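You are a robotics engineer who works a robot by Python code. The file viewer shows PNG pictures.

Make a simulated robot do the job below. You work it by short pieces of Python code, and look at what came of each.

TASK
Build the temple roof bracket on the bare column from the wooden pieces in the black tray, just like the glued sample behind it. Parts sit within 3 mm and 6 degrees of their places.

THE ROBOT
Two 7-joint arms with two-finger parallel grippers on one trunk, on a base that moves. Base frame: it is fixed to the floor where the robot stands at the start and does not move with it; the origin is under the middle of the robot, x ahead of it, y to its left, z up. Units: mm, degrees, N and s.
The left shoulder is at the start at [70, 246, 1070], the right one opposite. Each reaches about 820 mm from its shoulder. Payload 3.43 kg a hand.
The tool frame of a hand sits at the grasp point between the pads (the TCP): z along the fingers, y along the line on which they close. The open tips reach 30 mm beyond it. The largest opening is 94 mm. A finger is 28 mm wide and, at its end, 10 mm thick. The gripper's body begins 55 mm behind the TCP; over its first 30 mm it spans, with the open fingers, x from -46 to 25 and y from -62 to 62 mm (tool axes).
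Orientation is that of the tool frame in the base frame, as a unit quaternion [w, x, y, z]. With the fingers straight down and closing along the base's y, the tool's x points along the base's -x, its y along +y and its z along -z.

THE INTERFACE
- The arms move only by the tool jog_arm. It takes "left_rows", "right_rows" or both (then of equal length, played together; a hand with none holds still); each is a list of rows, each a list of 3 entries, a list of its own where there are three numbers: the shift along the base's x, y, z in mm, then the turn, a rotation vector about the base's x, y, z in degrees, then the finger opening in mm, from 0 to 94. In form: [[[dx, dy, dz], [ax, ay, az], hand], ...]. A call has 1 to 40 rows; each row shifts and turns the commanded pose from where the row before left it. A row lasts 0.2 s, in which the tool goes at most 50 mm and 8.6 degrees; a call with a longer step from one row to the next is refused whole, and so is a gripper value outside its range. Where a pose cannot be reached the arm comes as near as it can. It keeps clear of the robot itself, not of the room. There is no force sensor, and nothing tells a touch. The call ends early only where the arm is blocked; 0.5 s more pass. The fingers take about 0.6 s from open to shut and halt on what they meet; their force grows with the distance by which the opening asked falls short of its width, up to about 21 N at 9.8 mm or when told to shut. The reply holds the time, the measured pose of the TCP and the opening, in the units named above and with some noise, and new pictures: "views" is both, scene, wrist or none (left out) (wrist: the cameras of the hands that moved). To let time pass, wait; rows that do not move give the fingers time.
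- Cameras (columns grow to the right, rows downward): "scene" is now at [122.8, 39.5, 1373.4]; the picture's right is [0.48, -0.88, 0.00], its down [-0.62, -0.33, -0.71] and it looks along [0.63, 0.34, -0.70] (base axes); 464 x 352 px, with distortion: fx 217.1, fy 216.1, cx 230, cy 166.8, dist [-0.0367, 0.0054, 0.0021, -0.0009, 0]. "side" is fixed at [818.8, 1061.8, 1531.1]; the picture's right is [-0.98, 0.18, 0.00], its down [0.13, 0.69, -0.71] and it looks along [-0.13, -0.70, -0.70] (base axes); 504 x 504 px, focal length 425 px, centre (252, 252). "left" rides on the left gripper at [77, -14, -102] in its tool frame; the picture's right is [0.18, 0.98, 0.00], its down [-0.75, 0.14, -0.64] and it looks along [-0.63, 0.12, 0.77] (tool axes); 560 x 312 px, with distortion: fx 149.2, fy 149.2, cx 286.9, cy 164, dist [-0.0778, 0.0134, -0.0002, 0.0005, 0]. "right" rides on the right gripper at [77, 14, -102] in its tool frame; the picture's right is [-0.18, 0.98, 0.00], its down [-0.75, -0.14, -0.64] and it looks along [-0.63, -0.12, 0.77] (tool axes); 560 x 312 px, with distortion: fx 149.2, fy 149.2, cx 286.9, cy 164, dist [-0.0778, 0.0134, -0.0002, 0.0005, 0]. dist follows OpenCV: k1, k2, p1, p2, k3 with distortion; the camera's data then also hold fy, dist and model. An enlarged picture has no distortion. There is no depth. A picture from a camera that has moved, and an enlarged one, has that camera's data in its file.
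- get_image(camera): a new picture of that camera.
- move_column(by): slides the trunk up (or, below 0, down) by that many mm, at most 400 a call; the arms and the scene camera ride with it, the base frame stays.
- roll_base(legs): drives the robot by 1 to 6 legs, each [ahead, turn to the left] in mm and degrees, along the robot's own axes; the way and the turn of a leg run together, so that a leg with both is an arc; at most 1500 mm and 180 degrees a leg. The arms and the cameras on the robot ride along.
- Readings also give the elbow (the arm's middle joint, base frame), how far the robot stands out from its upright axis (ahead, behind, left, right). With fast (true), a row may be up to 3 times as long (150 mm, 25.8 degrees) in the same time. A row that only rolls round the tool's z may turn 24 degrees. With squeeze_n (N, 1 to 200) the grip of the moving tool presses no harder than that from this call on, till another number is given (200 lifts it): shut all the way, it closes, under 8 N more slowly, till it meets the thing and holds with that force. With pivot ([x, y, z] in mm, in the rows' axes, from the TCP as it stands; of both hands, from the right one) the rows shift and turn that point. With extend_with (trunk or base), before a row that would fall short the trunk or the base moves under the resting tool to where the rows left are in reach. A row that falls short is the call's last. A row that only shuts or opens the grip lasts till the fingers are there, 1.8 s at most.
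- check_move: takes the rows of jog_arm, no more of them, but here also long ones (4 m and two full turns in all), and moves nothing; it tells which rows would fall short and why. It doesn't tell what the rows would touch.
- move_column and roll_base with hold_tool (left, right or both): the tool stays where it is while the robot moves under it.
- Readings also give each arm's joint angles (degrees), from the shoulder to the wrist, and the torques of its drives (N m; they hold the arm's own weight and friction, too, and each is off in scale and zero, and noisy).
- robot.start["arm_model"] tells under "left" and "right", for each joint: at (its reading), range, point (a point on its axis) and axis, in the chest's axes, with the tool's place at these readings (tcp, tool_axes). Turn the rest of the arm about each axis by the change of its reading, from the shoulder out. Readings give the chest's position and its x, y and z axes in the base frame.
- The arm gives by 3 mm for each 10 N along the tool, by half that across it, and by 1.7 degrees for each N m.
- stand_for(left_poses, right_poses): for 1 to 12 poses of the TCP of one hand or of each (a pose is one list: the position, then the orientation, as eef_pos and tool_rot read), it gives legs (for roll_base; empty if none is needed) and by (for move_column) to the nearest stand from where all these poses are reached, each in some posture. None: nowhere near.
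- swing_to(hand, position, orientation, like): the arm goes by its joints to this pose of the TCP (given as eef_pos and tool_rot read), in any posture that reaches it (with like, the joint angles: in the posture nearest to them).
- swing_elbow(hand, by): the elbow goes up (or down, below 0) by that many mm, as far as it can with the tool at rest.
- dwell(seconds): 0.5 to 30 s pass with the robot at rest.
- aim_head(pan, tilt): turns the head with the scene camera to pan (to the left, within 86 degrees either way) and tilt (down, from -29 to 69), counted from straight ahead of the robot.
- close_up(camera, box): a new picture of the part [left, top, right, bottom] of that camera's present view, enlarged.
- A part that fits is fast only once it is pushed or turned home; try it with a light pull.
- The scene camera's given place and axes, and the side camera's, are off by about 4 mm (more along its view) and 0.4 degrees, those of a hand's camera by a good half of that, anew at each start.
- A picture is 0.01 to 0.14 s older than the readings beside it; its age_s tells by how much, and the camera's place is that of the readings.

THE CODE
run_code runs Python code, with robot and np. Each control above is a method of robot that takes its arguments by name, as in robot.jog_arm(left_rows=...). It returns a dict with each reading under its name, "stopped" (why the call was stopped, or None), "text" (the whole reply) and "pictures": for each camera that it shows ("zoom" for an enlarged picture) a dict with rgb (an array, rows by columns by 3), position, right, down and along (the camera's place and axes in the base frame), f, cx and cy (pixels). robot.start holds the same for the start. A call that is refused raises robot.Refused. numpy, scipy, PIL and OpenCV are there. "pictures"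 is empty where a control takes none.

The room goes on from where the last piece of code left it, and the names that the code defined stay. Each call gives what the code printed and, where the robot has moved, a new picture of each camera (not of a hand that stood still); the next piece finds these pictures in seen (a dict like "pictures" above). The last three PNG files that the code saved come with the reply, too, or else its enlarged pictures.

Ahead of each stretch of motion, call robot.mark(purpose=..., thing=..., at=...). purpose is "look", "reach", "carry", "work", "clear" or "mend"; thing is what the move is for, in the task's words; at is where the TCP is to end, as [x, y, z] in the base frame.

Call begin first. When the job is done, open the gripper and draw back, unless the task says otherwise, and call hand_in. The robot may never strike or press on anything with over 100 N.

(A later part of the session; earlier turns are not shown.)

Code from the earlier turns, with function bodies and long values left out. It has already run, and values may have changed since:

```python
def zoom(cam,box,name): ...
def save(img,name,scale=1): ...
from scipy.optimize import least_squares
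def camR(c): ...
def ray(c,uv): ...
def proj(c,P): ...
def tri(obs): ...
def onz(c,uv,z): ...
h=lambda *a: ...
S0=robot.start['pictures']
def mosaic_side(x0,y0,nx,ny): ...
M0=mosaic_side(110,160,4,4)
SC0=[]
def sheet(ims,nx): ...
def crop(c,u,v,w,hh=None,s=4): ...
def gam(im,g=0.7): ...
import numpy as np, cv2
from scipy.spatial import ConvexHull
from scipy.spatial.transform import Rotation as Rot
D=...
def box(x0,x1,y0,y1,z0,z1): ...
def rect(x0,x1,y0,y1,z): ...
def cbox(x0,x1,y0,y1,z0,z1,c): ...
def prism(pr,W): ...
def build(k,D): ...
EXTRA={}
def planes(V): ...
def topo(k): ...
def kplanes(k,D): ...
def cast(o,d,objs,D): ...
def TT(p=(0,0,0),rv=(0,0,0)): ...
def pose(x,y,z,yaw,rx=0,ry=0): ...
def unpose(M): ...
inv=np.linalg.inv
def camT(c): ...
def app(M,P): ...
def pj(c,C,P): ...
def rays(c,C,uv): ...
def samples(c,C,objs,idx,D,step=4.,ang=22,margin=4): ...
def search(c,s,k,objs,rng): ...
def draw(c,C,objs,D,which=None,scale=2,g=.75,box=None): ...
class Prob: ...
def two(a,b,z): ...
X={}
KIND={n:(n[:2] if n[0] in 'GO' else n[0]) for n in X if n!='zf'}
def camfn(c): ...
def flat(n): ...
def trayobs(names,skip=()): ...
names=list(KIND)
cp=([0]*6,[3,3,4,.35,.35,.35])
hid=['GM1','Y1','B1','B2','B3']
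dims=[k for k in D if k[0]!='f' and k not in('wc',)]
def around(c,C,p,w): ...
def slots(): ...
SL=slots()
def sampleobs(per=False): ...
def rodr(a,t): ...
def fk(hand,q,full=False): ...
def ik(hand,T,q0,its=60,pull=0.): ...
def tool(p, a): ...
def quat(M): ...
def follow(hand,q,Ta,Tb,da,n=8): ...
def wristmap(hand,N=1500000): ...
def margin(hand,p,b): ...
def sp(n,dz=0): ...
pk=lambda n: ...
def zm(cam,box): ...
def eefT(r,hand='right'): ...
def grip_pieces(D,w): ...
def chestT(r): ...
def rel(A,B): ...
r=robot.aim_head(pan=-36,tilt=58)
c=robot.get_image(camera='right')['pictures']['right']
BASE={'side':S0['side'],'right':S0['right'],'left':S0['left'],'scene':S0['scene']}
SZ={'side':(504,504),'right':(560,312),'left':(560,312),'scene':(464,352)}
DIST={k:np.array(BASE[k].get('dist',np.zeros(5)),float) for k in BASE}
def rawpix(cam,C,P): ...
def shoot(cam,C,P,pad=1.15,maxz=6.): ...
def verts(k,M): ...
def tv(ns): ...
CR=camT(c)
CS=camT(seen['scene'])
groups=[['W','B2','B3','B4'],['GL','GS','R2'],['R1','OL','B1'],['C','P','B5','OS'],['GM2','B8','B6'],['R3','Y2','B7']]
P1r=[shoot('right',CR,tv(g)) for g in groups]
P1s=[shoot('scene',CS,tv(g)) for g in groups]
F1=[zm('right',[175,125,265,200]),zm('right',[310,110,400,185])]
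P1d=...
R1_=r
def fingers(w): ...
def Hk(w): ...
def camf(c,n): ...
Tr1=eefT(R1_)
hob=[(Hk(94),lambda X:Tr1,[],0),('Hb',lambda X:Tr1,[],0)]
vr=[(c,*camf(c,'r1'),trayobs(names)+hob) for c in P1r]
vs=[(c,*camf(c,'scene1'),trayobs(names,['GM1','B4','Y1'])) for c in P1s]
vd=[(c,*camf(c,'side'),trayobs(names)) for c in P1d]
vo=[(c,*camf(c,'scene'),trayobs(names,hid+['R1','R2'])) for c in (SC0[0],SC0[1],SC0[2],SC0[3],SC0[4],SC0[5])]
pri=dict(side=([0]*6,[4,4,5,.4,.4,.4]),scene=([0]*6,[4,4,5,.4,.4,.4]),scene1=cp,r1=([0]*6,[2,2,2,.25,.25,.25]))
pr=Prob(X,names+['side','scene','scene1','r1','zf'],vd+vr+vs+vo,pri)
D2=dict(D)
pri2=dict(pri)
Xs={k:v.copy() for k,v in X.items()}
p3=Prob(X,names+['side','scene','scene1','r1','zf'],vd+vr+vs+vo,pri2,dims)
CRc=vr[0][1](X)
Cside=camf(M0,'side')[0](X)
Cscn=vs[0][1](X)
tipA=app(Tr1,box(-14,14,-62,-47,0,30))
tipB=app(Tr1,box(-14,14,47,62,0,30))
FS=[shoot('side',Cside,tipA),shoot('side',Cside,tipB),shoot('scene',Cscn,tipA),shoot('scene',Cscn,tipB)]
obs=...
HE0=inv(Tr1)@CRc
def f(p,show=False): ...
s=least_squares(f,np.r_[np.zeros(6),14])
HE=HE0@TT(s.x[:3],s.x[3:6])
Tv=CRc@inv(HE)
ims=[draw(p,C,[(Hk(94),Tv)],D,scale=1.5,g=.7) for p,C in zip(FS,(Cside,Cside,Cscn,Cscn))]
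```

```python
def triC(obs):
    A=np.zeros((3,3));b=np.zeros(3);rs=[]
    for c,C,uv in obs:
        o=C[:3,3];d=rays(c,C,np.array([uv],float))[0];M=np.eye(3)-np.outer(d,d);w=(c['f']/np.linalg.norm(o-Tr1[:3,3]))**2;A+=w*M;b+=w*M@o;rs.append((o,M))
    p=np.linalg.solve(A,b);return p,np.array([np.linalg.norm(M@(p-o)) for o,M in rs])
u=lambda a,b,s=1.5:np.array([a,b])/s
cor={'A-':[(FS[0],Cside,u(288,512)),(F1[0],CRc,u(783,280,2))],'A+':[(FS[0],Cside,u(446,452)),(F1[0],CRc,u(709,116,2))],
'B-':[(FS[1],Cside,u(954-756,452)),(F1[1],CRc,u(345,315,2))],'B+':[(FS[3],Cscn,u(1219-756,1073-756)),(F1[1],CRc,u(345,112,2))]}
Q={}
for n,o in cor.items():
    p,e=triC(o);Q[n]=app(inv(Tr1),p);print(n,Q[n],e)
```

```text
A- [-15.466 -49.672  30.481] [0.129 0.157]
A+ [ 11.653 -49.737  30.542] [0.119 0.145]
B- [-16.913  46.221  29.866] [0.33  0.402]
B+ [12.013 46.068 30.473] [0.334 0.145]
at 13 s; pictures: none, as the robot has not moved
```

```python
lib2=r'''
from scipy.spatial.transform import Slerp
def hand_objs(T,w): return [(Hk(round(w+1.0)),T),('Hb',T)]
def ltool(p,a,lean=0.):
    # lean>0: the hand leans to its camera's side; p is the middle between the finger tips
    M=tool(p,a)@TT((0,0,0),(0,-lean,0));M[:3,3]=np.array(p)-30*M[:3,2];return M
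def surf(P,step=4.):
    out=[]
    for V in P:
        hl=ConvexHull(V)
        for s in hl.simplices:
            a,b,c=V[s];n=int(max(np.linalg.norm(a-b),np.linalg.norm(a-c),np.linalg.norm(b-c))/step)+1
            g=np.array([(i,j) for i in range(n+1) for j in range(n+1-i)])/n;out.append(a+g[:,:1]*(b-a)+g[:,1:]*(c-a))
    o=np.concatenate(out);_,i=np.unique(np.round(o/(step*.6)),axis=0,return_index=True);return np.r_[o[i],np.concatenate(P)]
_FP=surf([box(-14,14,0,10,5,30),box(-14,14,0,15,-55,5)],2.5)
_BP=surf(EXTRA['Hb'](D)+EXTRA['Hc'](D)+[box(30,80,-3,25,-130,-112)],5)
def sdist(k,M,P):
    PL,c,r=kplanes(k,D);Q=app(inv(M),P);near=np.linalg.norm(Q-c,axis=1)<r+30
    if not near.any():return 30.
    Q=Q[near];return min(30.,min((Q@E[:,:3].T+E[:,3]).max(1).min() for E in PL))
_SP={}
def clearance(T,w,skip=(),held=None):
    F=_FP+[0,w/2,0];parts={'fing':app(T,np.r_[F,F*[1,-1,1]]),'body':app(T,_BP)}
    if held:
        k=OBJ[held[0]][0]
        if k not in _SP:_SP[k]=surf(build(k,D),2.5)
        parts['held']=app(T@held[1],_SP[k])
    out={}
    for pn,P in parts.items():
        b=min([(sdist(k,M,P),n) for n,(k,M) in OBJ.items() if n not in skip and not(held and n==held[0])]+[(P[:,2].min()-ZF,'tray')])
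        out[pn]=(round(float(b[0]),1),b[1])
    return out
def plan(T0,wps,w0,vmax=45.,rmax=8.,acc=14.,vend=None):
    """wps: (T, width, blend radius). Returns the poses and widths of the rows."""
    Ts=[T0]+[w[0] for w in wps];ws=[w0]+[w[1] for w in wps];P=np.array([T[:3,3] for T in Ts]);n=len(Ts)
    sl=Slerp(np.arange(n),Rot.from_matrix([T[:3,:3] for T in Ts]))
    seg=np.maximum(np.linalg.norm(np.diff(P,axis=0),axis=1),1e-6)
    Q=np.c_[P,np.arange(n)];pts=[Q[0]]
    for i in range(1,n):
        if i<n-1 and wps[i-1][2]>0:
            r=wps[i-1][2];a=Q[i]+(Q[i-1]-Q[i])*min(r/seg[i-1],.5 if i>1 else .9);b=Q[i]+(Q[i+1]-Q[i])*min(r/seg[i],.5 if i<n-2 else .9)
            pts+=list(np.linspace(pts[-1],a,40)[1:]);t=np.linspace(0,1,41)[1:,None];pts+=list((1-t)**2*a+2*t*(1-t)*Q[i]+t*t*b)
        else: pts+=list(np.linspace(pts[-1],Q[i],40)[1:])
    pts=np.array(pts);pts[:,3]=np.clip(pts[:,3],0,n-1);Rs=sl(pts[:,3])
    dp=np.linalg.norm(np.diff(pts[:,:3],axis=0),axis=1);dr=np.degrees((Rs[1:]*Rs[:-1].inv()).magnitude())
    ds=np.maximum(np.maximum(dp,dr*vmax/rmax),1e-9);s=np.r_[0,np.cumsum(ds)];L=s[-1]
    ss=np.linspace(0,L,2001);sm=(ss[1:]+ss[:-1])/2
    v=np.minimum(vmax,np.minimum(np.sqrt(2*acc*sm),np.sqrt(2*(vend or acc)*(L-sm))));tt=np.r_[0,np.cumsum(np.diff(ss)/v)]
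    N=max(1,int(np.ceil(tt[-1])));si=np.interp(np.arange(1,N+1)/N*tt[-1],tt,ss)
    out=[]
    for x in si:
        q=np.array([np.interp(x,s,pts[:,j]) for j in range(4)]);M=np.eye(4);M[:3,3]=q[:3];M[:3,:3]=sl(q[3]).as_matrix()
        out.append((M,float(np.interp(q[3],np.arange(n),ws))))
    return out
def torows(T0,path):
    rows=[];A=T0
    for M,w in path:
        rows.append([[float(v) for v in M[:3,3]-A[:3,3]],[float(v) for v in np.degrees(Rot.from_matrix(M[:3,:3]@A[:3,:3].T).as_rotvec())],round(float(w),2)]);A=M
    return rows
def pathclear(path,skip=(),held=None,w=None,T0=None):
    o=[clearance(M,w or ww,skip,held) for M,ww in path]
    return {k:min((c[k][0],c[k][1],i) for i,c in enumerate(o)) for k in o[0]}
class St: pass
def go(path,**kw):
    rows=torows(st.T,path);r=None
    for i in range(0,len(rows),40):
        r=robot.jog_arm(right_rows=rows[i:i+40],**kw)
        if r['stopped']: print('STOPPED',r['text']);raise RuntimeError(r['stopped'])
    d=path[-1][0][:3,3]-st.T[:3,3];Rd=path[-1][0][:3,:3]@st.T[:3,:3].T
    st.cmd[:3,3]+=d;st.cmd[:3,:3]=Rd@st.cmd[:3,:3]
    st.T=path[-1][0].copy();st.w=path[-1][1];st.r=r;st.wr=r['right_width']
    e=eefT(r);print('rows',len(rows),'t',r['time_s'],'read-cmd',wdiff(st.cmd,e).round(2),'w',r['right_width'],'q',r['right_joint angles'],'chest z',r['chest position'][2])
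    return r
def wdiff(A,B): return np.r_[B[:3,3]-A[:3,3],np.degrees(Rot.from_matrix(B[:3,:3]@A[:3,:3].T).as_rotvec())]
def wadd(A,d):
    M=A.copy();M[:3,3]+=d[:3];M[:3,:3]=Rot.from_rotvec(np.radians(d[3:])).as_matrix()@A[:3,:3];return M
def up(T,dz,dx=0,dy=0): return wadd(T,np.array([dx,dy,dz,0,0,0.]))
def opose(n): return st.T@st.G if n==st.held else OBJ[n][1]
def ov(*ns): return np.concatenate([verts(OBJ[n][0],opose(n)) for n in ns])
def look(hand=(),side=(),scene=(),wide=True):
    pics=[];C=st.T@HE
    if wide: pics.append(zm('right',[125,10,435,183]))
    for P in hand:
        Q=(P-C[:3,3])@C[:3,:3];P=P[(Q[:,2]>20)&(np.abs(Q[:,:2]).max(1)<1.9*Q[:,2])]
        pics.append(shoot('right',C,P,1.2))
    for P in side: pics.append(shoot('side',Cside,P,1.15))
    for P in scene: pics.append(shoot('scene',camT(st.sc),P,1.15))
    return pics
def fit(pics,free={},hs=(2,2,2,.5,.5,.5),gs=None,rngs=(3,2,1,.6,.4),use=None,fixhand=False,dims=(),verbose=True,apply=True,sidefree=True):
    Y={'hand':np.zeros(6),'grip':np.zeros(6),'side':np.zeros(3),'scene':np.zeros(6)};pri={'hand':(0,hs),'side':(0,[.002]*3),'scene':(0,[1.5,1.5,1.5,.1,.1,.1])}
    T0=st.T.copy();G0=None if st.held is None else st.G.copy()
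    Tf=lambda Y:wadd(T0,Y['hand']);ob=[];fr=[] if fixhand else ['hand']
    for n,(k,M) in OBJ.items():
        u=(0.25 if n=='P' else 1) if (use is None or n in use) else 0
        if n==st.held:
            ob.append((k,lambda Y:Tf(Y)@G0@TT(Y['grip'][:3],Y['grip'][3:]),['hand','grip'],u))
            if gs is not None: fr.append('grip');pri['grip']=(0,gs)
        elif n in free:
            Y[n]=np.zeros(6);fr.append(n);pri[n]=(0,free[n]);ob.append((k,lambda Y,n=n,M=M:wadd(M,Y[n]),[n],u))
        else: ob.append((k,lambda Y,M=M:M,[],u))
    hob=[(k,Tf,['hand'],0) for k,_ in hand_objs(T0,st.wr)];hc=[('Hc',Tf,['hand'],0)]
    views=[]
    for c in pics:
        if c['cam']=='right': views.append((c,lambda Y:Tf(Y)@HE,['hand'],ob+hob))
        elif c['cam']=='side': views.append((c,lambda Y:Cside@TT((0,0,0),Y['side']),['side'],ob+hob+hc))
        else:
            C0=camT(c)@TT(X['scene1'][:3],X['scene1'][3:]);views.append((c,lambda Y,C0=C0:C0@TT(Y['scene'][:3],Y['scene'][3:]),['scene'],ob+hob+hc))
            if 'scene' not in fr:fr.append('scene')
    pri.update({'D'+k:(D[k],.5) for k in dims})
    p=Prob(Y,fr,views,pri,dims)
    for i,mm in enumerate(rngs):
        p.run([lambda c,a,mm=mm:float(np.clip(np.round(2*mm*c['f']/np.median(a['dist']))/2,2,24))],silonly=(mm>=2))
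    p.names=list(OBJ);p.T=Tf(Y);p.G=None if G0 is None else G0@TT(Y['grip'][:3],Y['grip'][3:]);p.O={n:wadd(OBJ[n][1],Y[n]) for n in free if n!=st.held}
    if verbose:
        for q in fr: print(' ',q,Y[q].round(2),'sd',p.sd[q].round(2))
        agg={}
        for vi,idx,a,r in p.A: agg.setdefault(vi,[]).append('%s:%d/%.2f'%(p.names[idx],len(a['r']),np.median(np.abs(a['r']))))
        if verbose>1:
            for vi in agg: print('  v',vi,pics[vi]['cam'],' '.join(agg[vi]))
        else: print('  res',[round(float(np.median(np.abs(np.concatenate([a['r'] for v,_,a,_ in p.A if v==vi])))),2) for vi in agg])
    if apply:
        st.T=p.T;st.G=p.G
        for n,M in p.O.items(): OBJ[n]=(OBJ[n][0],M)
        LOG.append((st.cmd.copy(),st.T.copy(),eefT(st.r),st.held))
        if verbose: print('  vis-cmd',wdiff(st.cmd,st.T).round(2))
    return p
def show(p,name='a.png',idx=None,scale=1.4,nx=2,all_=False):
    n=len(p.names)
    save(sheet([p.show(i,scale=scale,which=None if all_ else range(n)) for i in (idx or range(len(p.views)))],nx),name)
def slotT(s): k,x,y,z,a=SL[s];return OBJ['C'][1]@pose(x,y,z,a)
def nearsym(M,Mt,k):
    # the turn of the place Mt (by the part's symmetry) that is nearest to M
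    return min([Mt@pose(0,0,0,a) for a in ((0,90,180,270) if k in 'WY' else (0,180))],key=lambda A:np.linalg.norm(wdiff(M,A)[3:]))
def err(n,s=None):
    M=opose(n);Mt=nearsym(M,slotT(s or WHERE[n]),OBJ[n][0]);d=wdiff(Mt,M);R=OBJ['C'][1][:3,:3]
    return np.r_[R.T@d[:3],R.T@d[3:]]
def graspT(n,a,tip,off=0.,lean=0.):
    # a: rough heading of the camera's side; off: the part's middle lies this far to the camera's side
    M=OBJ[n][1];y=unpose(M)[3];a=y+90*np.round((a-y)/90);d=np.array([np.cos(np.radians(a)),np.sin(np.radians(a)),0])
    return ltool(M[:3,3]-off*d+[0,0,tip],a,lean)
def placeT(n,s,a,G):
    Mt=slotT(s);c=[Mt@pose(0,0,0,b)@inv(G) for b in ((0,90,180,270) if OBJ[n][0] in 'WY' else (0,180))]
    return max(c,key=lambda T:T[0,0]*np.cos(np.radians(a))+T[1,0]*np.sin(np.radians(a)))
'''
open('ctl.py','w').write(lib2);exec(lib2)
ZF=float(X['zf'][0])
OBJ={n:(KIND[n],flat(n)(X)) for n in names}
OBJ['C']=('C',pose(788.0,551.7,ZF,2.05));OBJ['P']=('P',pose(788.05,551.45,ZF,2.05))
Tv=Tr1@TT((-2.2,-1.8,.35));HE=inv(Tv)@CRc;print(rel(np.eye(4),HE))
st=St();st.T=Tv.copy();st.cmd=Tr1.copy();st.w=94.;st.wr=94.;st.held=None;st.G=None;st.r=R1_;st.sc=P1s[0];LOG=[];WHERE={}
JOB=[('W','W',219,272,14,0,0),('GM2','g1',180,272,14.5,25,0),('OS','o1',274,182,14.5,27,0),('B5','b1-',285,182,7.5,0,20),('B8','b1+',244,272,6,0,0),
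('Y2','y+',216,272,6,0,0),('Y1','y-',299,272,6,0,0),('GL','g2',274,272,12,0,0),('GS','g2f',269,272,12,0,0),('GM1','g2n',184,272,12,0,0),('OL','o2',274,182,11,30,0),
('B6','b2c+',167,272,7,0,15),('B1','b2c-',338,272,6,0,0),('B7','b2f+',179,272,6,0,0),('B2','b2f-',205,272,6,0,0),('B4','b2n+',201,272,6,0,0),('B3','b2n-',254,272,6,0,0),
('R2','rc',273,272,7,0,0),('R1','rf',271,272,7,0,0),('R3','rn',184,272,12,0,0)]
WID=dict(W=56,B=30,Y=30,G=16,O=16,R=16)
O0=dict(OBJ);chk=[]
for n,s,a,ap,tip,off,lean in JOB:
    Tg=graspT(n,a,tip,off,lean);w=WID[n[0]]+8;G=inv(Tg)@OBJ[n][1]
    c1=pathclear([(up(Tg,dz),w) for dz in(0,10,30,60,100,150)],skip=[n]);Tp=placeT(n,s,ap,G)
    c2=pathclear([(up(Tp,dz),w) for dz in(0,10,30)],skip=[n]);OBJ[n]=(OBJ[n][0],Tp@G)
    print(n,s,c1,c2);chk+=[Tg,up(Tp,10)]
OBJ=dict(O0)
# the tray's rim
for nm,o in dict(farR=[(M0,Cside,(103/.6,162/.6)),(P1s[2],Cscn,(1312-928,45))]).items(): print(nm,triC(o))
```

```text
[  80.712   18.017 -104.     -29.011  -35.06    96.015]
W W {'fing': (14.0, 'tray', 0), 'body': (30.0, 'B1', 0)} {'fing': (14.0, 'C', 0), 'body': (30.0, 'B1', 0)}
GM2 g1 {'fing': (14.5, 'tray', 0), 'body': (30.0, 'B1', 0)} {'fing': (2.5, 'W', 0), 'body': (30.0, 'B1', 0)}
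OS o1 {'fing': (14.5, 'tray', 0), 'body': (30.0, 'B1', 0)} {'fing': (2.5, 'W', 0), 'body': (30.0, 'B1', 0)}
B5 b1- {'fing': (2.7, 'tray', 0), 'body': (13.6, 'GM2', 1)} {'fing': (3.5, 'GM2', 0), 'body': (30.0, 'B1', 0)}
B8 b1+ {'fing': (6.0, 'tray', 0), 'body': (12.8, 'GM2', 0)} {'fing': (11.0, 'GM2', 0), 'body': (30.0, 'B1', 0)}
Y2 y+ {'fing': (6.0, 'tray', 0), 'body': (30.0, 'B1', 0)} {'fing': (6.0, 'OS', 0), 'body': (30.0, 'B1', 0)}
Y1 y- {'fing': (6.0, 'tray', 0), 'body': (30.0, 'B1', 0)} {'fing': (6.0, 'OS', 0), 'body': (30.0, 'B1', 0)}
GL g2 {'fing': (2.7, 'R2', 0), 'body': (30.0, 'B1', 0)} {'fing': (23.0, 'Y1', 0), 'body': (30.0, 'B1', 0)}
GS g2f {'fing': (4.0, 'R2', 0), 'body': (30.0, 'B1', 0)} {'fing': (4.0, 'Y2', 0), 'body': (30.0, 'B1', 0)}
GM1 g2n {'fing': (12.0, 'tray', 0), 'body': (30.0, 'B1', 0)} {'fing': (4.0, 'Y1', 0), 'body': (30.0, 'B1', 0)}
OL o2 {'fing': (11.0, 'tray', 0), 'body': (30.0, 'B1', 0)} {'fing': (3.9, 'Y2', 0), 'body': (30.0, 'B1', 0)}
B6 b2c+ {'fing': (3.4, 'tray', 0), 'body': (21.1, 'GM1', 3)} {'fing': (11.0, 'GL', 0), 'body': (30.0, 'B1', 0)}
B1 b2c- {'fing': (6.0, 'tray', 0), 'body': (30.0, 'B2', 0)} {'fing': (11.0, 'GL', 0), 'body': (30.0, 'B2', 0)}
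B7 b2f+ {'fing': (6.0, 'tray', 0), 'body': (30.0, 'B1', 0)} {'fing': (11.0, 'GS', 0), 'body': (30.0, 'B1', 0)}
B2 b2f- {'fing': (6.0, 'tray', 0), 'body': (30.0, 'B1', 0)} {'fing': (11.0, 'GS', 0), 'body': (30.0, 'B1', 0)}
B4 b2n+ {'fing': (6.0, 'tray', 0), 'body': (30.0, 'B1', 0)} {'fing': (11.0, 'GM1', 0), 'body': (30.0, 'B1', 0)}
B3 b2n- {'fing': (6.0, 'tray', 0), 'body': (30.0, 'B1', 0)} {'fing': (11.0, 'GM1', 0), 'body': (30.0, 'B1', 0)}
R2 rc {'fing': (7.0, 'tray', 0), 'body': (30.0, 'B1', 0)} {'fing': (21.0, 'GL', 0), 'body': (30.0, 'B1', 0)}
R1 rf {'fing': (7.0, 'tray', 0), 'body': (30.0, 'B1', 0)} {'fing': (21.0, 'GS', 0), 'body': (30.0, 'B1', 0)}
R3 rn {'fing': (12.0, 'tray', 0), 'body': (30.0, 'B1', 0)} {'fing': (25.0, 'R2', 0), 'body': (30.0, 'B1', 0)}
farR (array([962.357,  60.527, 771.848]), array([0.392, 1.248]))
at 13 s; pictures: none, as the robot has not moved
```

```python
for i,(n,s,*_) in enumerate(JOB):
    Tg,Tp=chk[2*i],chk[2*i+1]
    mid=tool((700,450,1020),240)
    rows=torows(st.T,[(mid,40),(up(Tg,120),40),(Tg,40),(up(Tg,220),40),(up(Tp,40),40),(Tp,40)])
    r=robot.check_move(right_rows=rows);print(n,s,r['text'].replace('\n',' | ')[:300])
```

```text
W W every row is in reach
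GM2 g1 every row is in reach
OS o1 every row is in reach
B5 b1- every row is in reach
B8 b1+ every row is in reach
Y2 y+ every row is in reach
Y1 y- right hand would fall short: row 2, 3, 4, 5, 6 (row 2: joint 4 at its end (1 is at the shoulder); short by 325.0 mm and 50.0 degrees; another posture of the arm reaches the last pose; with extend_with the robot looks for a place from which the rows are in reach)
GL g2 every row is in reach
GS g2f every row is in reach
GM1 g2n every row is in reach
OL o2 every row is in reach
B6 b2c+ every row is in reach
B1 b2c- every row is in reach
B7 b2f+ right hand would fall short: row 2 (row 2: joint 4 at its end (1 is at the shoulder); short by 206.0 mm and 43.0 degrees; another posture of the arm reaches the last pose; with extend_with the robot looks for a place from which the rows are in reach)
B2 b2f- every row is in reach
B4 b2n+ right hand would fall short: row 2, 3, 4, 5 (row 2: joint 4 at its end (1 is at the shoulder); short by 236.0 mm and 32.0 degrees; another posture of the arm reaches the last pose; with extend_with the robot looks for a place from which the rows are in reach)
B3 b2n- every row is in reach
R2 rc every row is in reach
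R1 rf every row is in reach
R3 rn every row is in reach
at 13 s; pictures: scene, side
```

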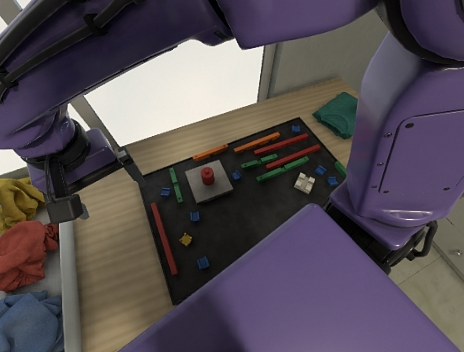

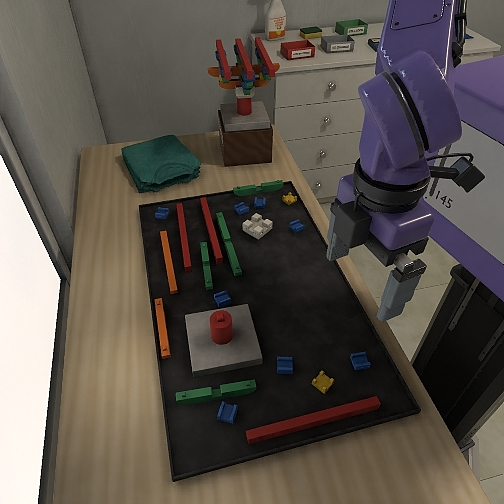

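```python
def check(path):
    rows=torows(st.T,path)
    t=robot.check_move(right_rows=rows[:40])['text']
    if len(rows)>40: t+=' (only first 40 of %d)'%len(rows)
    return t
def safe(path,skip=(),held=None,minc=1.5,w=None):
    c=pathclear(path,skip,held,w);t=check(path);print(len(path),c,t)
    assert t.startswith('every row'),t
    assert min(v[0] for v in c.values())>=minc,c
def at(T): return [round(float(v),1) for v in T[:3,3]]
Tg=graspT('W',219,14)
path=plan(st.T,[(tool((725,500,980),207),84,150),(up(Tg,100),72,60),(up(Tg,36),72,0)],st.w)
safe(path)
robot.mark(purpose='reach',thing='white cap block',at=at(Tg))
go(path)
pics=look(hand=[ov('W')],side=[ov('W','B2','B3','B4')])
p=fit(pics,hs=(3,3,3,.6,.6,.6),rngs=(5,3,2,1,.6,.4),verbose=2);show(p,all_=True)
print(wdiff(st.T,Tg))
```

```text
18 {'fing': (16.6, 'W', 17), 'body': (30.0, 'B1', 0)} every row is in reach
rows 18 t 17.5 read-cmd [-1.96 -0.    1.04 -0.03 -0.25 -0.25] w 71.9 q [146.7, 41.9, -40.8, 126.6, -62.7, -4.6, -14.5] chest z 1209.9
  hand [-2.86 -0.94 -1.08  0.05 -0.18 -0.19] sd [0.1  0.11 0.12 0.07 0.05 0.03]
  v 0 right GM1:83/0.40 GL:57/0.34 R1:5/0.37 R2:69/0.35 B2:103/0.25 B3:172/0.17 B4:198/0.22 W:10/0.55
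  v 1 right GL:6/0.42 B2:26/0.11
  v 2 side GM1:50/0.22 GL:73/0.17 B2:82/0.24 B3:100/0.30 B4:187/0.45 Y1:106/0.19 W:39/1.20
  vis-cmd [-0.27 -2.11 -1.43  0.05 -0.18 -0.19]
[  2.858   0.937 -34.922  -0.053   0.184   0.191]
at 18 s; pictures: scene, right, side, a.png
```

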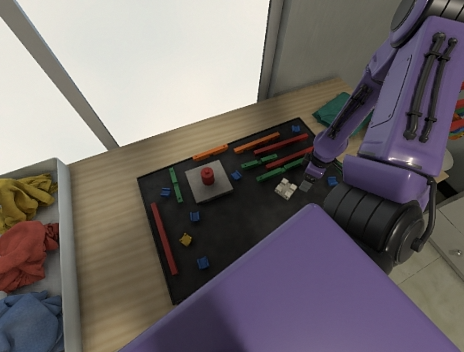

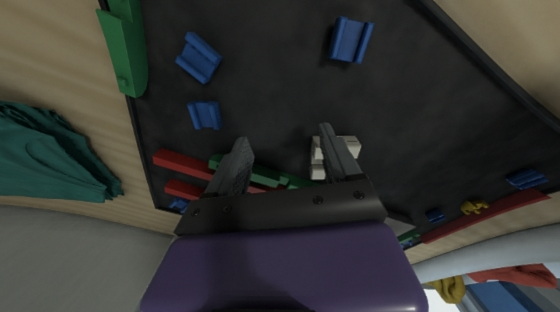

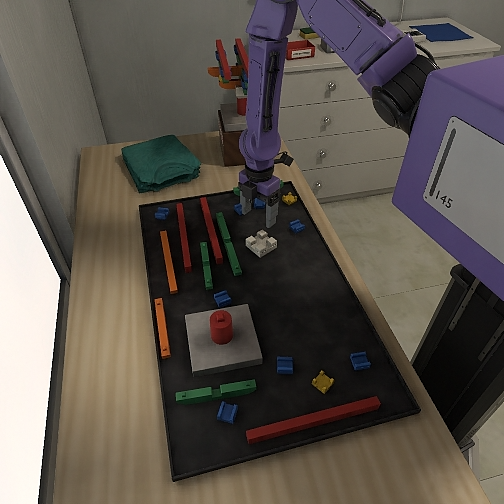

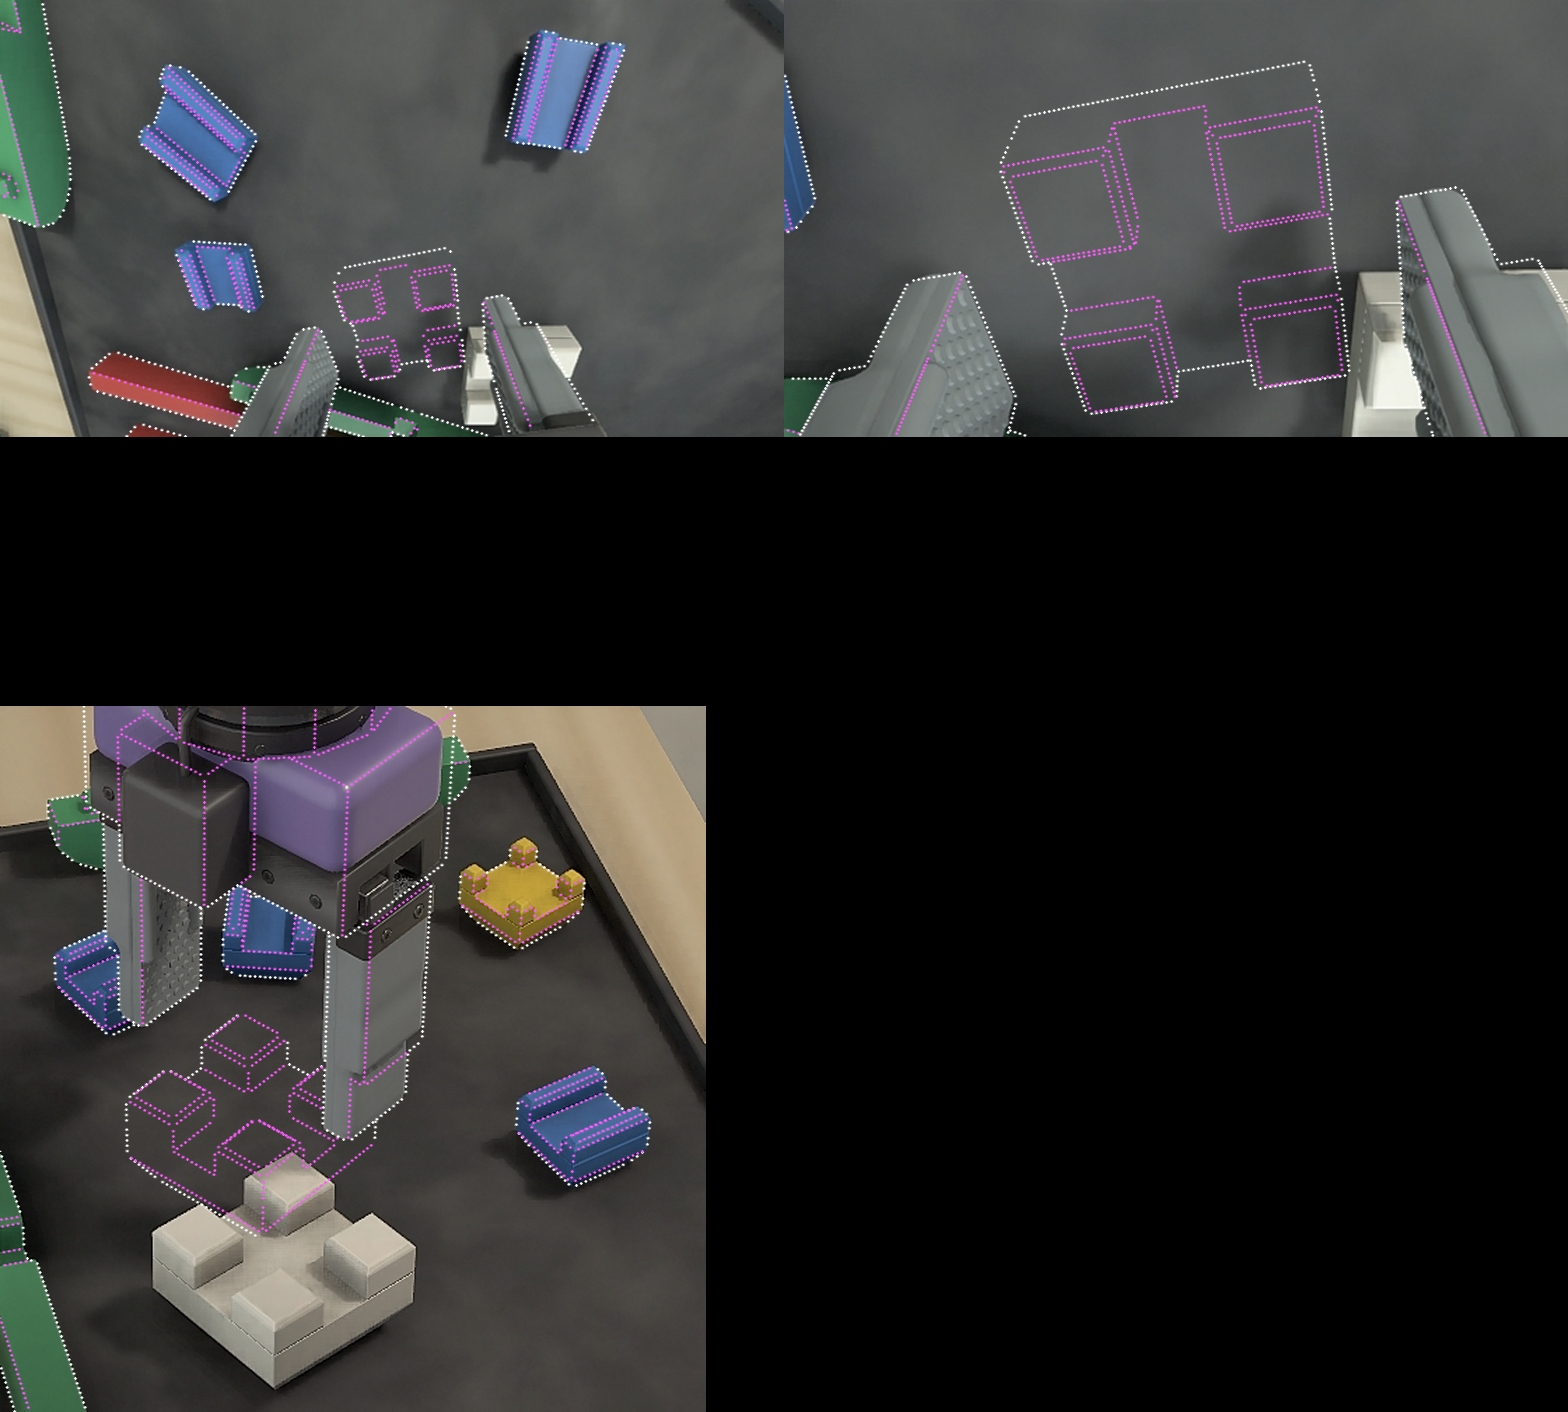

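```python
c=pics[2]
def onzC(c,C,uv,z):
    d=rays(c,C,np.array([uv],float))[0];o=C[:3,3];return o+d*(z-o[2])/d[2]
e=[onzC(c,Cside,(np.array(uv)-[0,706])/1.4,ZF+36) for uv in[(199,1228),(289,1173),(369,1235),(277,1293)]]
m=np.mean(e,0);d=(e[1]-e[0])+(e[2]-e[3]);yaw=np.degrees(np.arctan2(d[1],d[0]));print(m,yaw)
OBJ['W']=('W',pose(m[0],m[1],ZF,yaw))
FLAT=(3,3,.02,.02,.02,4)
pics=look(hand=[ov('W')],side=[ov('W'),ov('GL','GS','R2'),ov('R1','OL','B1'),ov('C','P','B5','OS'),ov('GM2','B8','B6'),ov('R3','Y2','B7'),ov('Y1','B4','GM1')],scene=[ov('W','GL')])
p=fit(pics,free={n:FLAT for n in names if n not in('C','P')},rngs=(3,2,1,.6,.4),apply=False);show(p,idx=[0,1,2,9])
print(unpose(p.O['W']))
```

```text
[652.102 291.858 798.107] -148.647938727152
  hand [-0.06  0.17 -0.13 -0.12 -0.02  0.01] sd [0.1  0.1  0.09 0.06 0.06 0.03]
  GM1 [-0.   -0.31 -0.   -0.    0.    0.11] sd [0.11 0.16 0.02 0.02 0.02 0.16]
  GL [ 0.03  0.05 -0.   -0.01  0.    0.02] sd [0.03 0.07 0.02 0.02 0.02 0.02]
  GS [ 0.01 -0.   -0.   -0.01 -0.    0.  ] sd [0.04 0.08 0.02 0.02 0.02 0.04]
  GM2 [ 0.   -0.01  0.   -0.   -0.    0.02] sd [0.06 0.03 0.02 0.02 0.02 0.04]
  OL [ 0.01  0.1   0.   -0.   -0.    0.02] sd [0.04 0.11 0.02 0.02 0.02 0.03]
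  OS [ 0.01  0.03  0.   -0.   -0.   -0.03] sd [0.05 0.11 0.02 0.02 0.02 0.06]
  R1 [ 0.01  0.15  0.    0.   -0.   -0.01] sd [0.03 0.15 0.02 0.02 0.02 0.02]
  R2 [ 0.04  0.08 -0.    0.    0.   -0.01] sd [0.03 0.14 0.02 0.02 0.02 0.02]
  R3 [ 0.04 -0.1  -0.   -0.01  0.   -0.01] sd [0.09 0.04 0.02 0.02 0.02 0.03]
  B1 [ 0.02  0.04 -0.   -0.    0.   -0.15] sd [0.13 0.13 0.02 0.02 0.02 0.57]
  B2 [ 0.12  0.13 -0.   -0.   -0.   -0.2 ] sd [0.08 0.09 0.02 0.02 0.02 0.39]
  B3 [ 0.06  0.04 -0.   -0.    0.    0.03] sd [0.07 0.08 0.02 0.02 0.02 0.28]
  B4 [-0.04 -0.05 -0.   -0.    0.   -0.06] sd [0.06 0.06 0.02 0.02 0.02 0.22]
  B5 [-0.07  0.    0.   -0.   -0.   -0.01] sd [0.09 0.06 0.02 0.02 0.02 0.33]
  B6 [ 0.11 -0.04  0.    0.    0.    0.09] sd [0.13 0.06 0.02 0.02 0.02 0.38]
  B7 [-0.06 -0.    0.   -0.    0.   -0.1 ] sd [0.15 0.1  0.02 0.02 0.02 0.59]
  B8 [-0.06 -0.05  0.   -0.   -0.    0.02] sd [0.07 0.09 0.02 0.02 0.02 0.38]
  Y1 [-0.02 -0.07 -0.   -0.    0.   -0.22] sd [0.08 0.11 0.02 0.02 0.02 0.4 ]
  Y2 [ 0.01 -0.04 -0.   -0.    0.   -0.02] sd [0.12 0.13 0.02 0.02 0.02 0.59]
  W [ 0.28  1.74  0.01 -0.02 -0.   -1.59] sd [0.03 0.04 0.02 0.02 0.02 0.07]
  scene [ 0.08 -1.07 -0.66 -0.07 -0.02 -0.03] sd [0.98 0.86 0.72 0.06 0.07 0.03]
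  res [0.26, 0.34, 0.31, 0.21, 0.15, 0.22, 0.26, 0.34, 0.34, 0.26]
[ 652.387  293.598  762.116 -150.241    0.015   -0.007]
at 18 s; pictures: a.png
```

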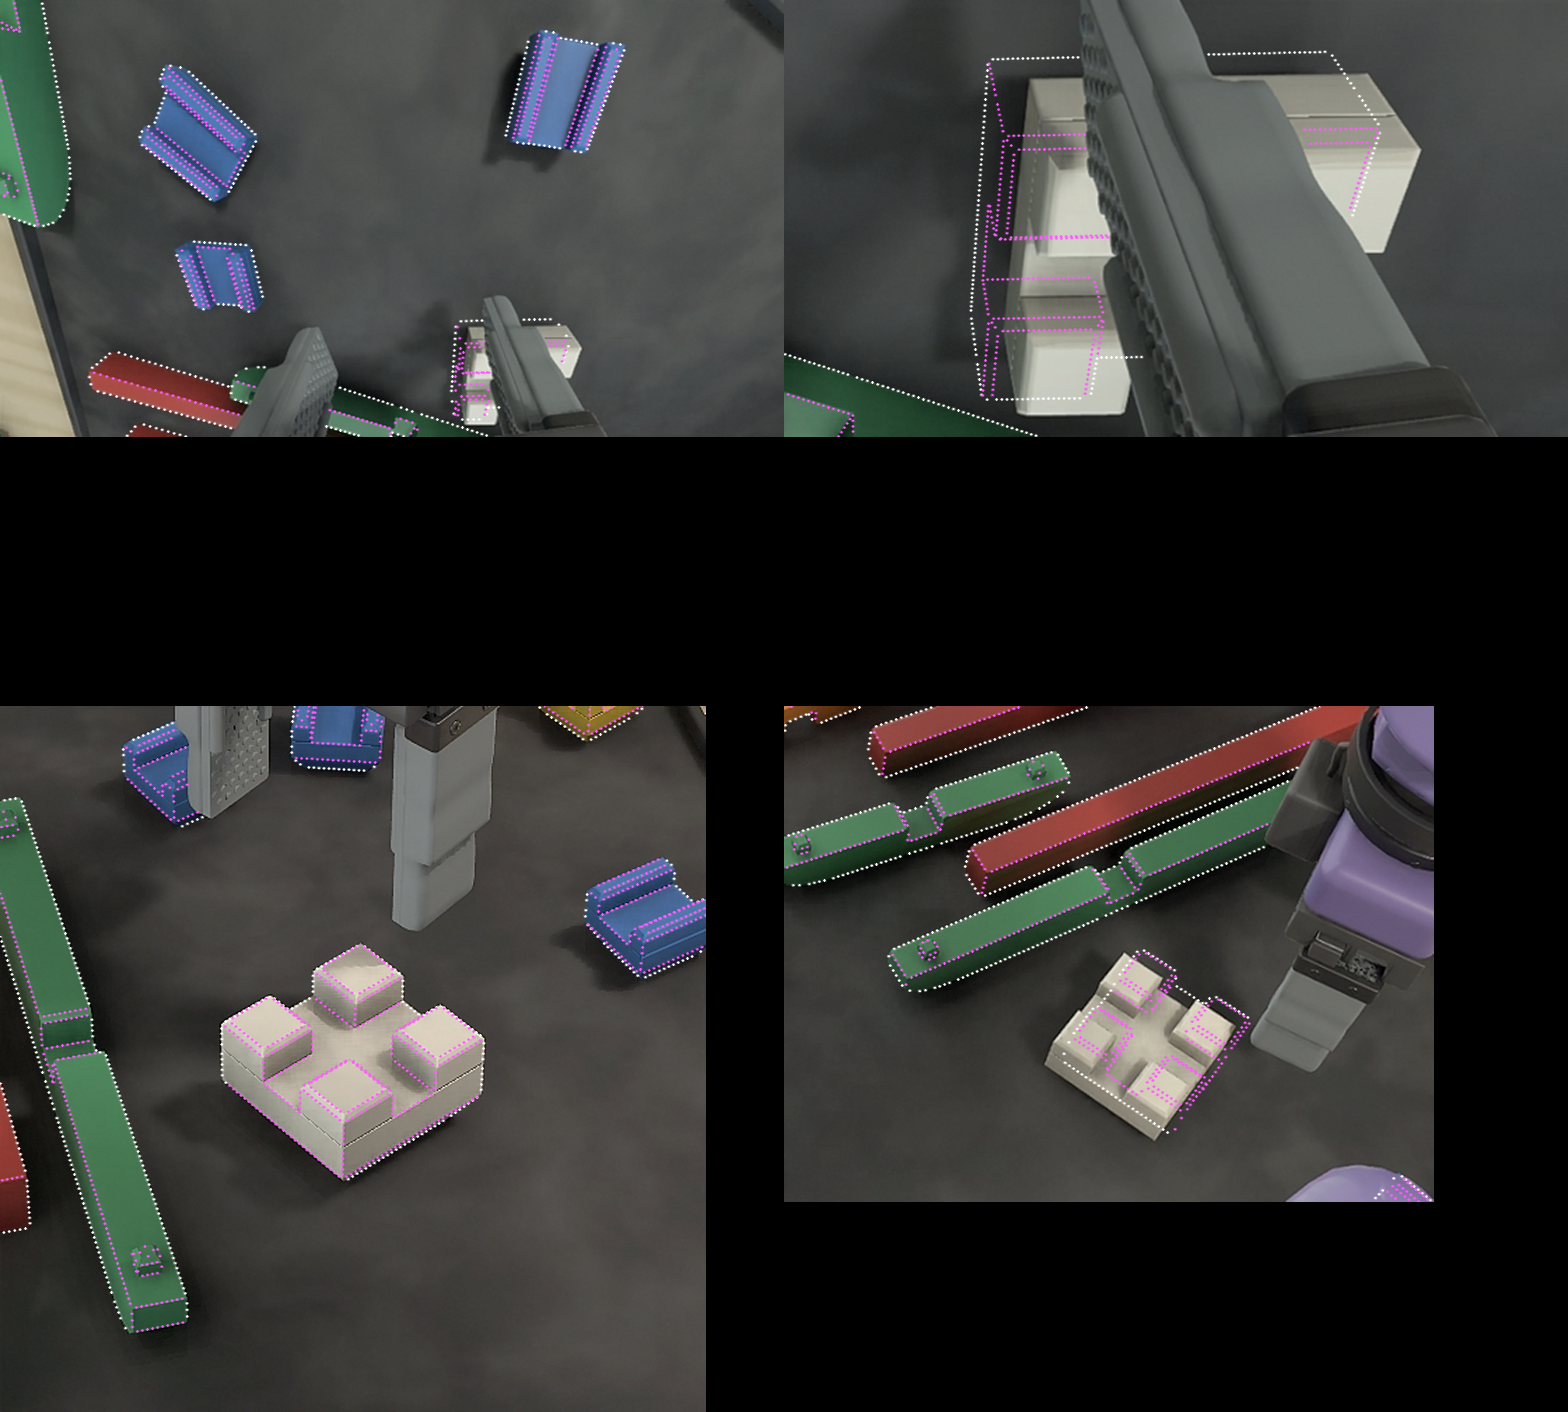

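```python
OBJ['W']=('W',p.O['W'])
old=pics
r=robot.dwell(seconds=0.5);print(r['time_s'])
pics=look(hand=[ov('W')],side=[ov('W')],scene=[ov('W','GL')])
print([c['age_s'] for c in old],[c['age_s'] for c in pics])
p=fit(pics,use=['GL','B2','B3','B4','R2','GS','GM1'],rngs=(1,.6,.4),apply=False);show(p)
```

```text
18.2
[0.028, 0.028, 0.103, 0.103, 0.103, 0.103, 0.103, 0.103, 0.103, 0.028] [0.036, 0.036, 0.077, 0.036]
  hand [ 0.09  0.28 -0.07 -0.12  0.03 -0.  ] sd [0.1  0.09 0.09 0.05 0.05 0.03]
  scene [-0.15  0.05 -1.25  0.02 -0.02  0.  ] sd [1.01 0.92 0.86 0.06 0.07 0.03]
  res [0.24, 0.33, 0.27, 0.19]
at 18 s; pictures: scene, side, a.png
```

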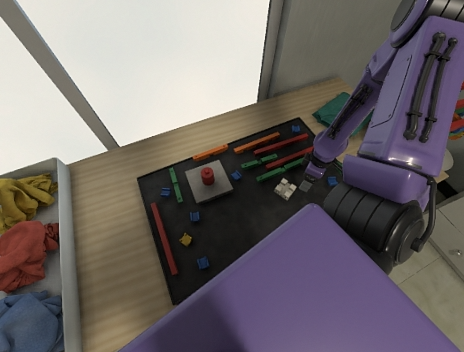

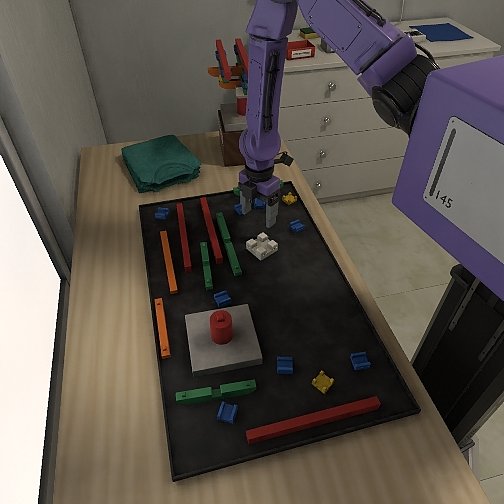

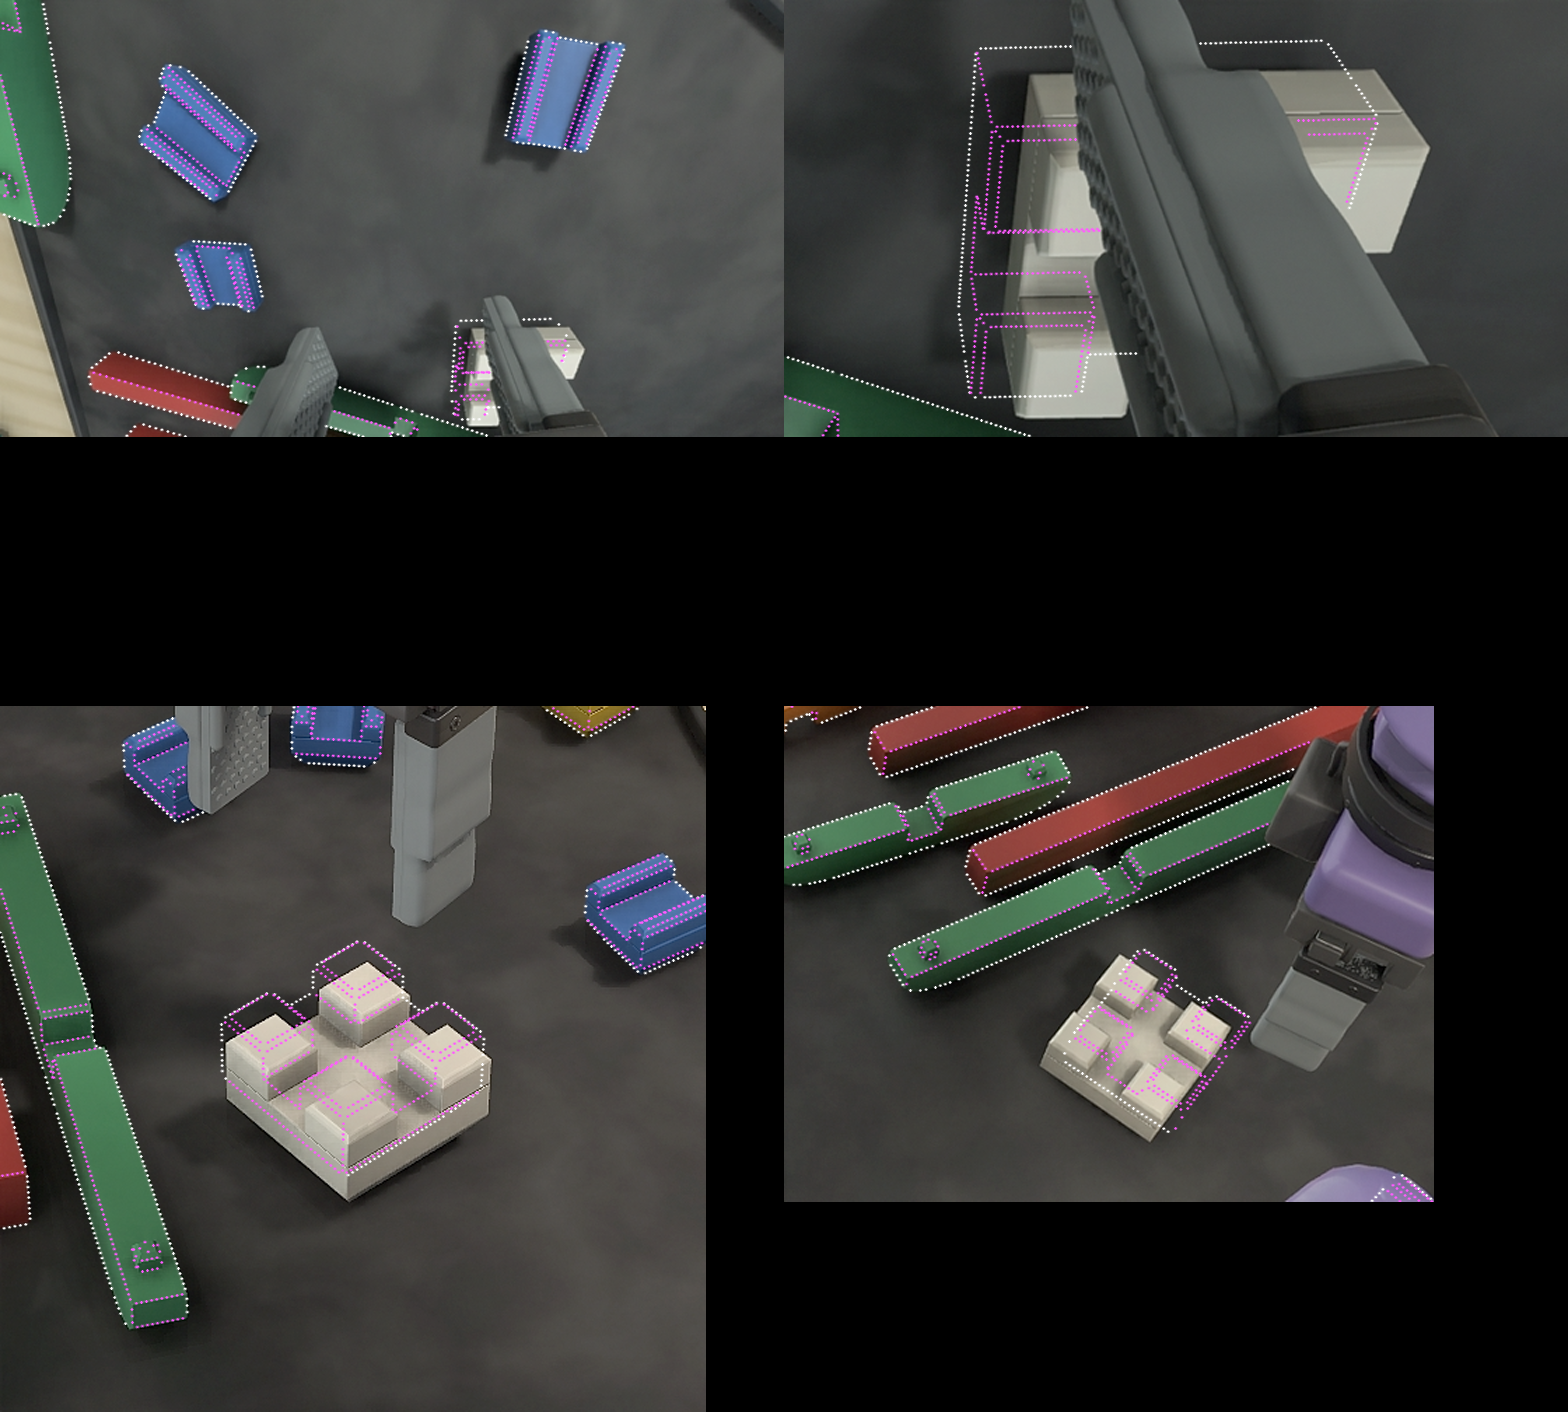

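```python
OBJ['W']=('W',up(OBJ['W'][1],0,0,10))
p=fit(pics,free={'W':(4,4,.02,.02,.02,5)},rngs=(4,3,2,1,.6,.4),verbose=2);show(p);print(unpose(OBJ['W'][1]))
```

```text
hand [ 0.23  0.28 -0.04 -0.1   0.1  -0.01] sd [0.06 0.07 0.06 0.03 0.04 0.02]
  W [ 0.37  0.41 -0.01 -0.01 -0.01 -0.53] sd [0.04 0.04 0.02 0.02 0.02 0.05]
  scene [ 0.18 -0.57 -0.29 -0.03 -0.02  0.01] sd [0.91 0.75 0.5  0.05 0.06 0.03]
  v 0 right GM1:82/0.35 GL:57/0.21 R1:5/0.22 R2:69/0.39 B2:104/0.27 B3:172/0.23 B4:202/0.22 W:84/0.25
  v 1 right GL:55/0.38 W:350/0.54
  v 2 side GL:314/0.20 R2:27/0.41 B2:84/0.28 B3:64/0.26 B4:172/0.45 Y1:22/0.18 W:447/0.41
  v 3 scene GL:250/0.15 GS:164/0.21 OL:14/0.19 R1:78/0.47 R2:193/0.40 B4:11/1.33 W:289/0.23
  vis-cmd [-0.04 -1.83 -1.47 -0.04 -0.09 -0.2 ]
[ 652.761  304.006  762.104 -150.766    0.03    -0.008]
at 18 s; pictures: a.png
```

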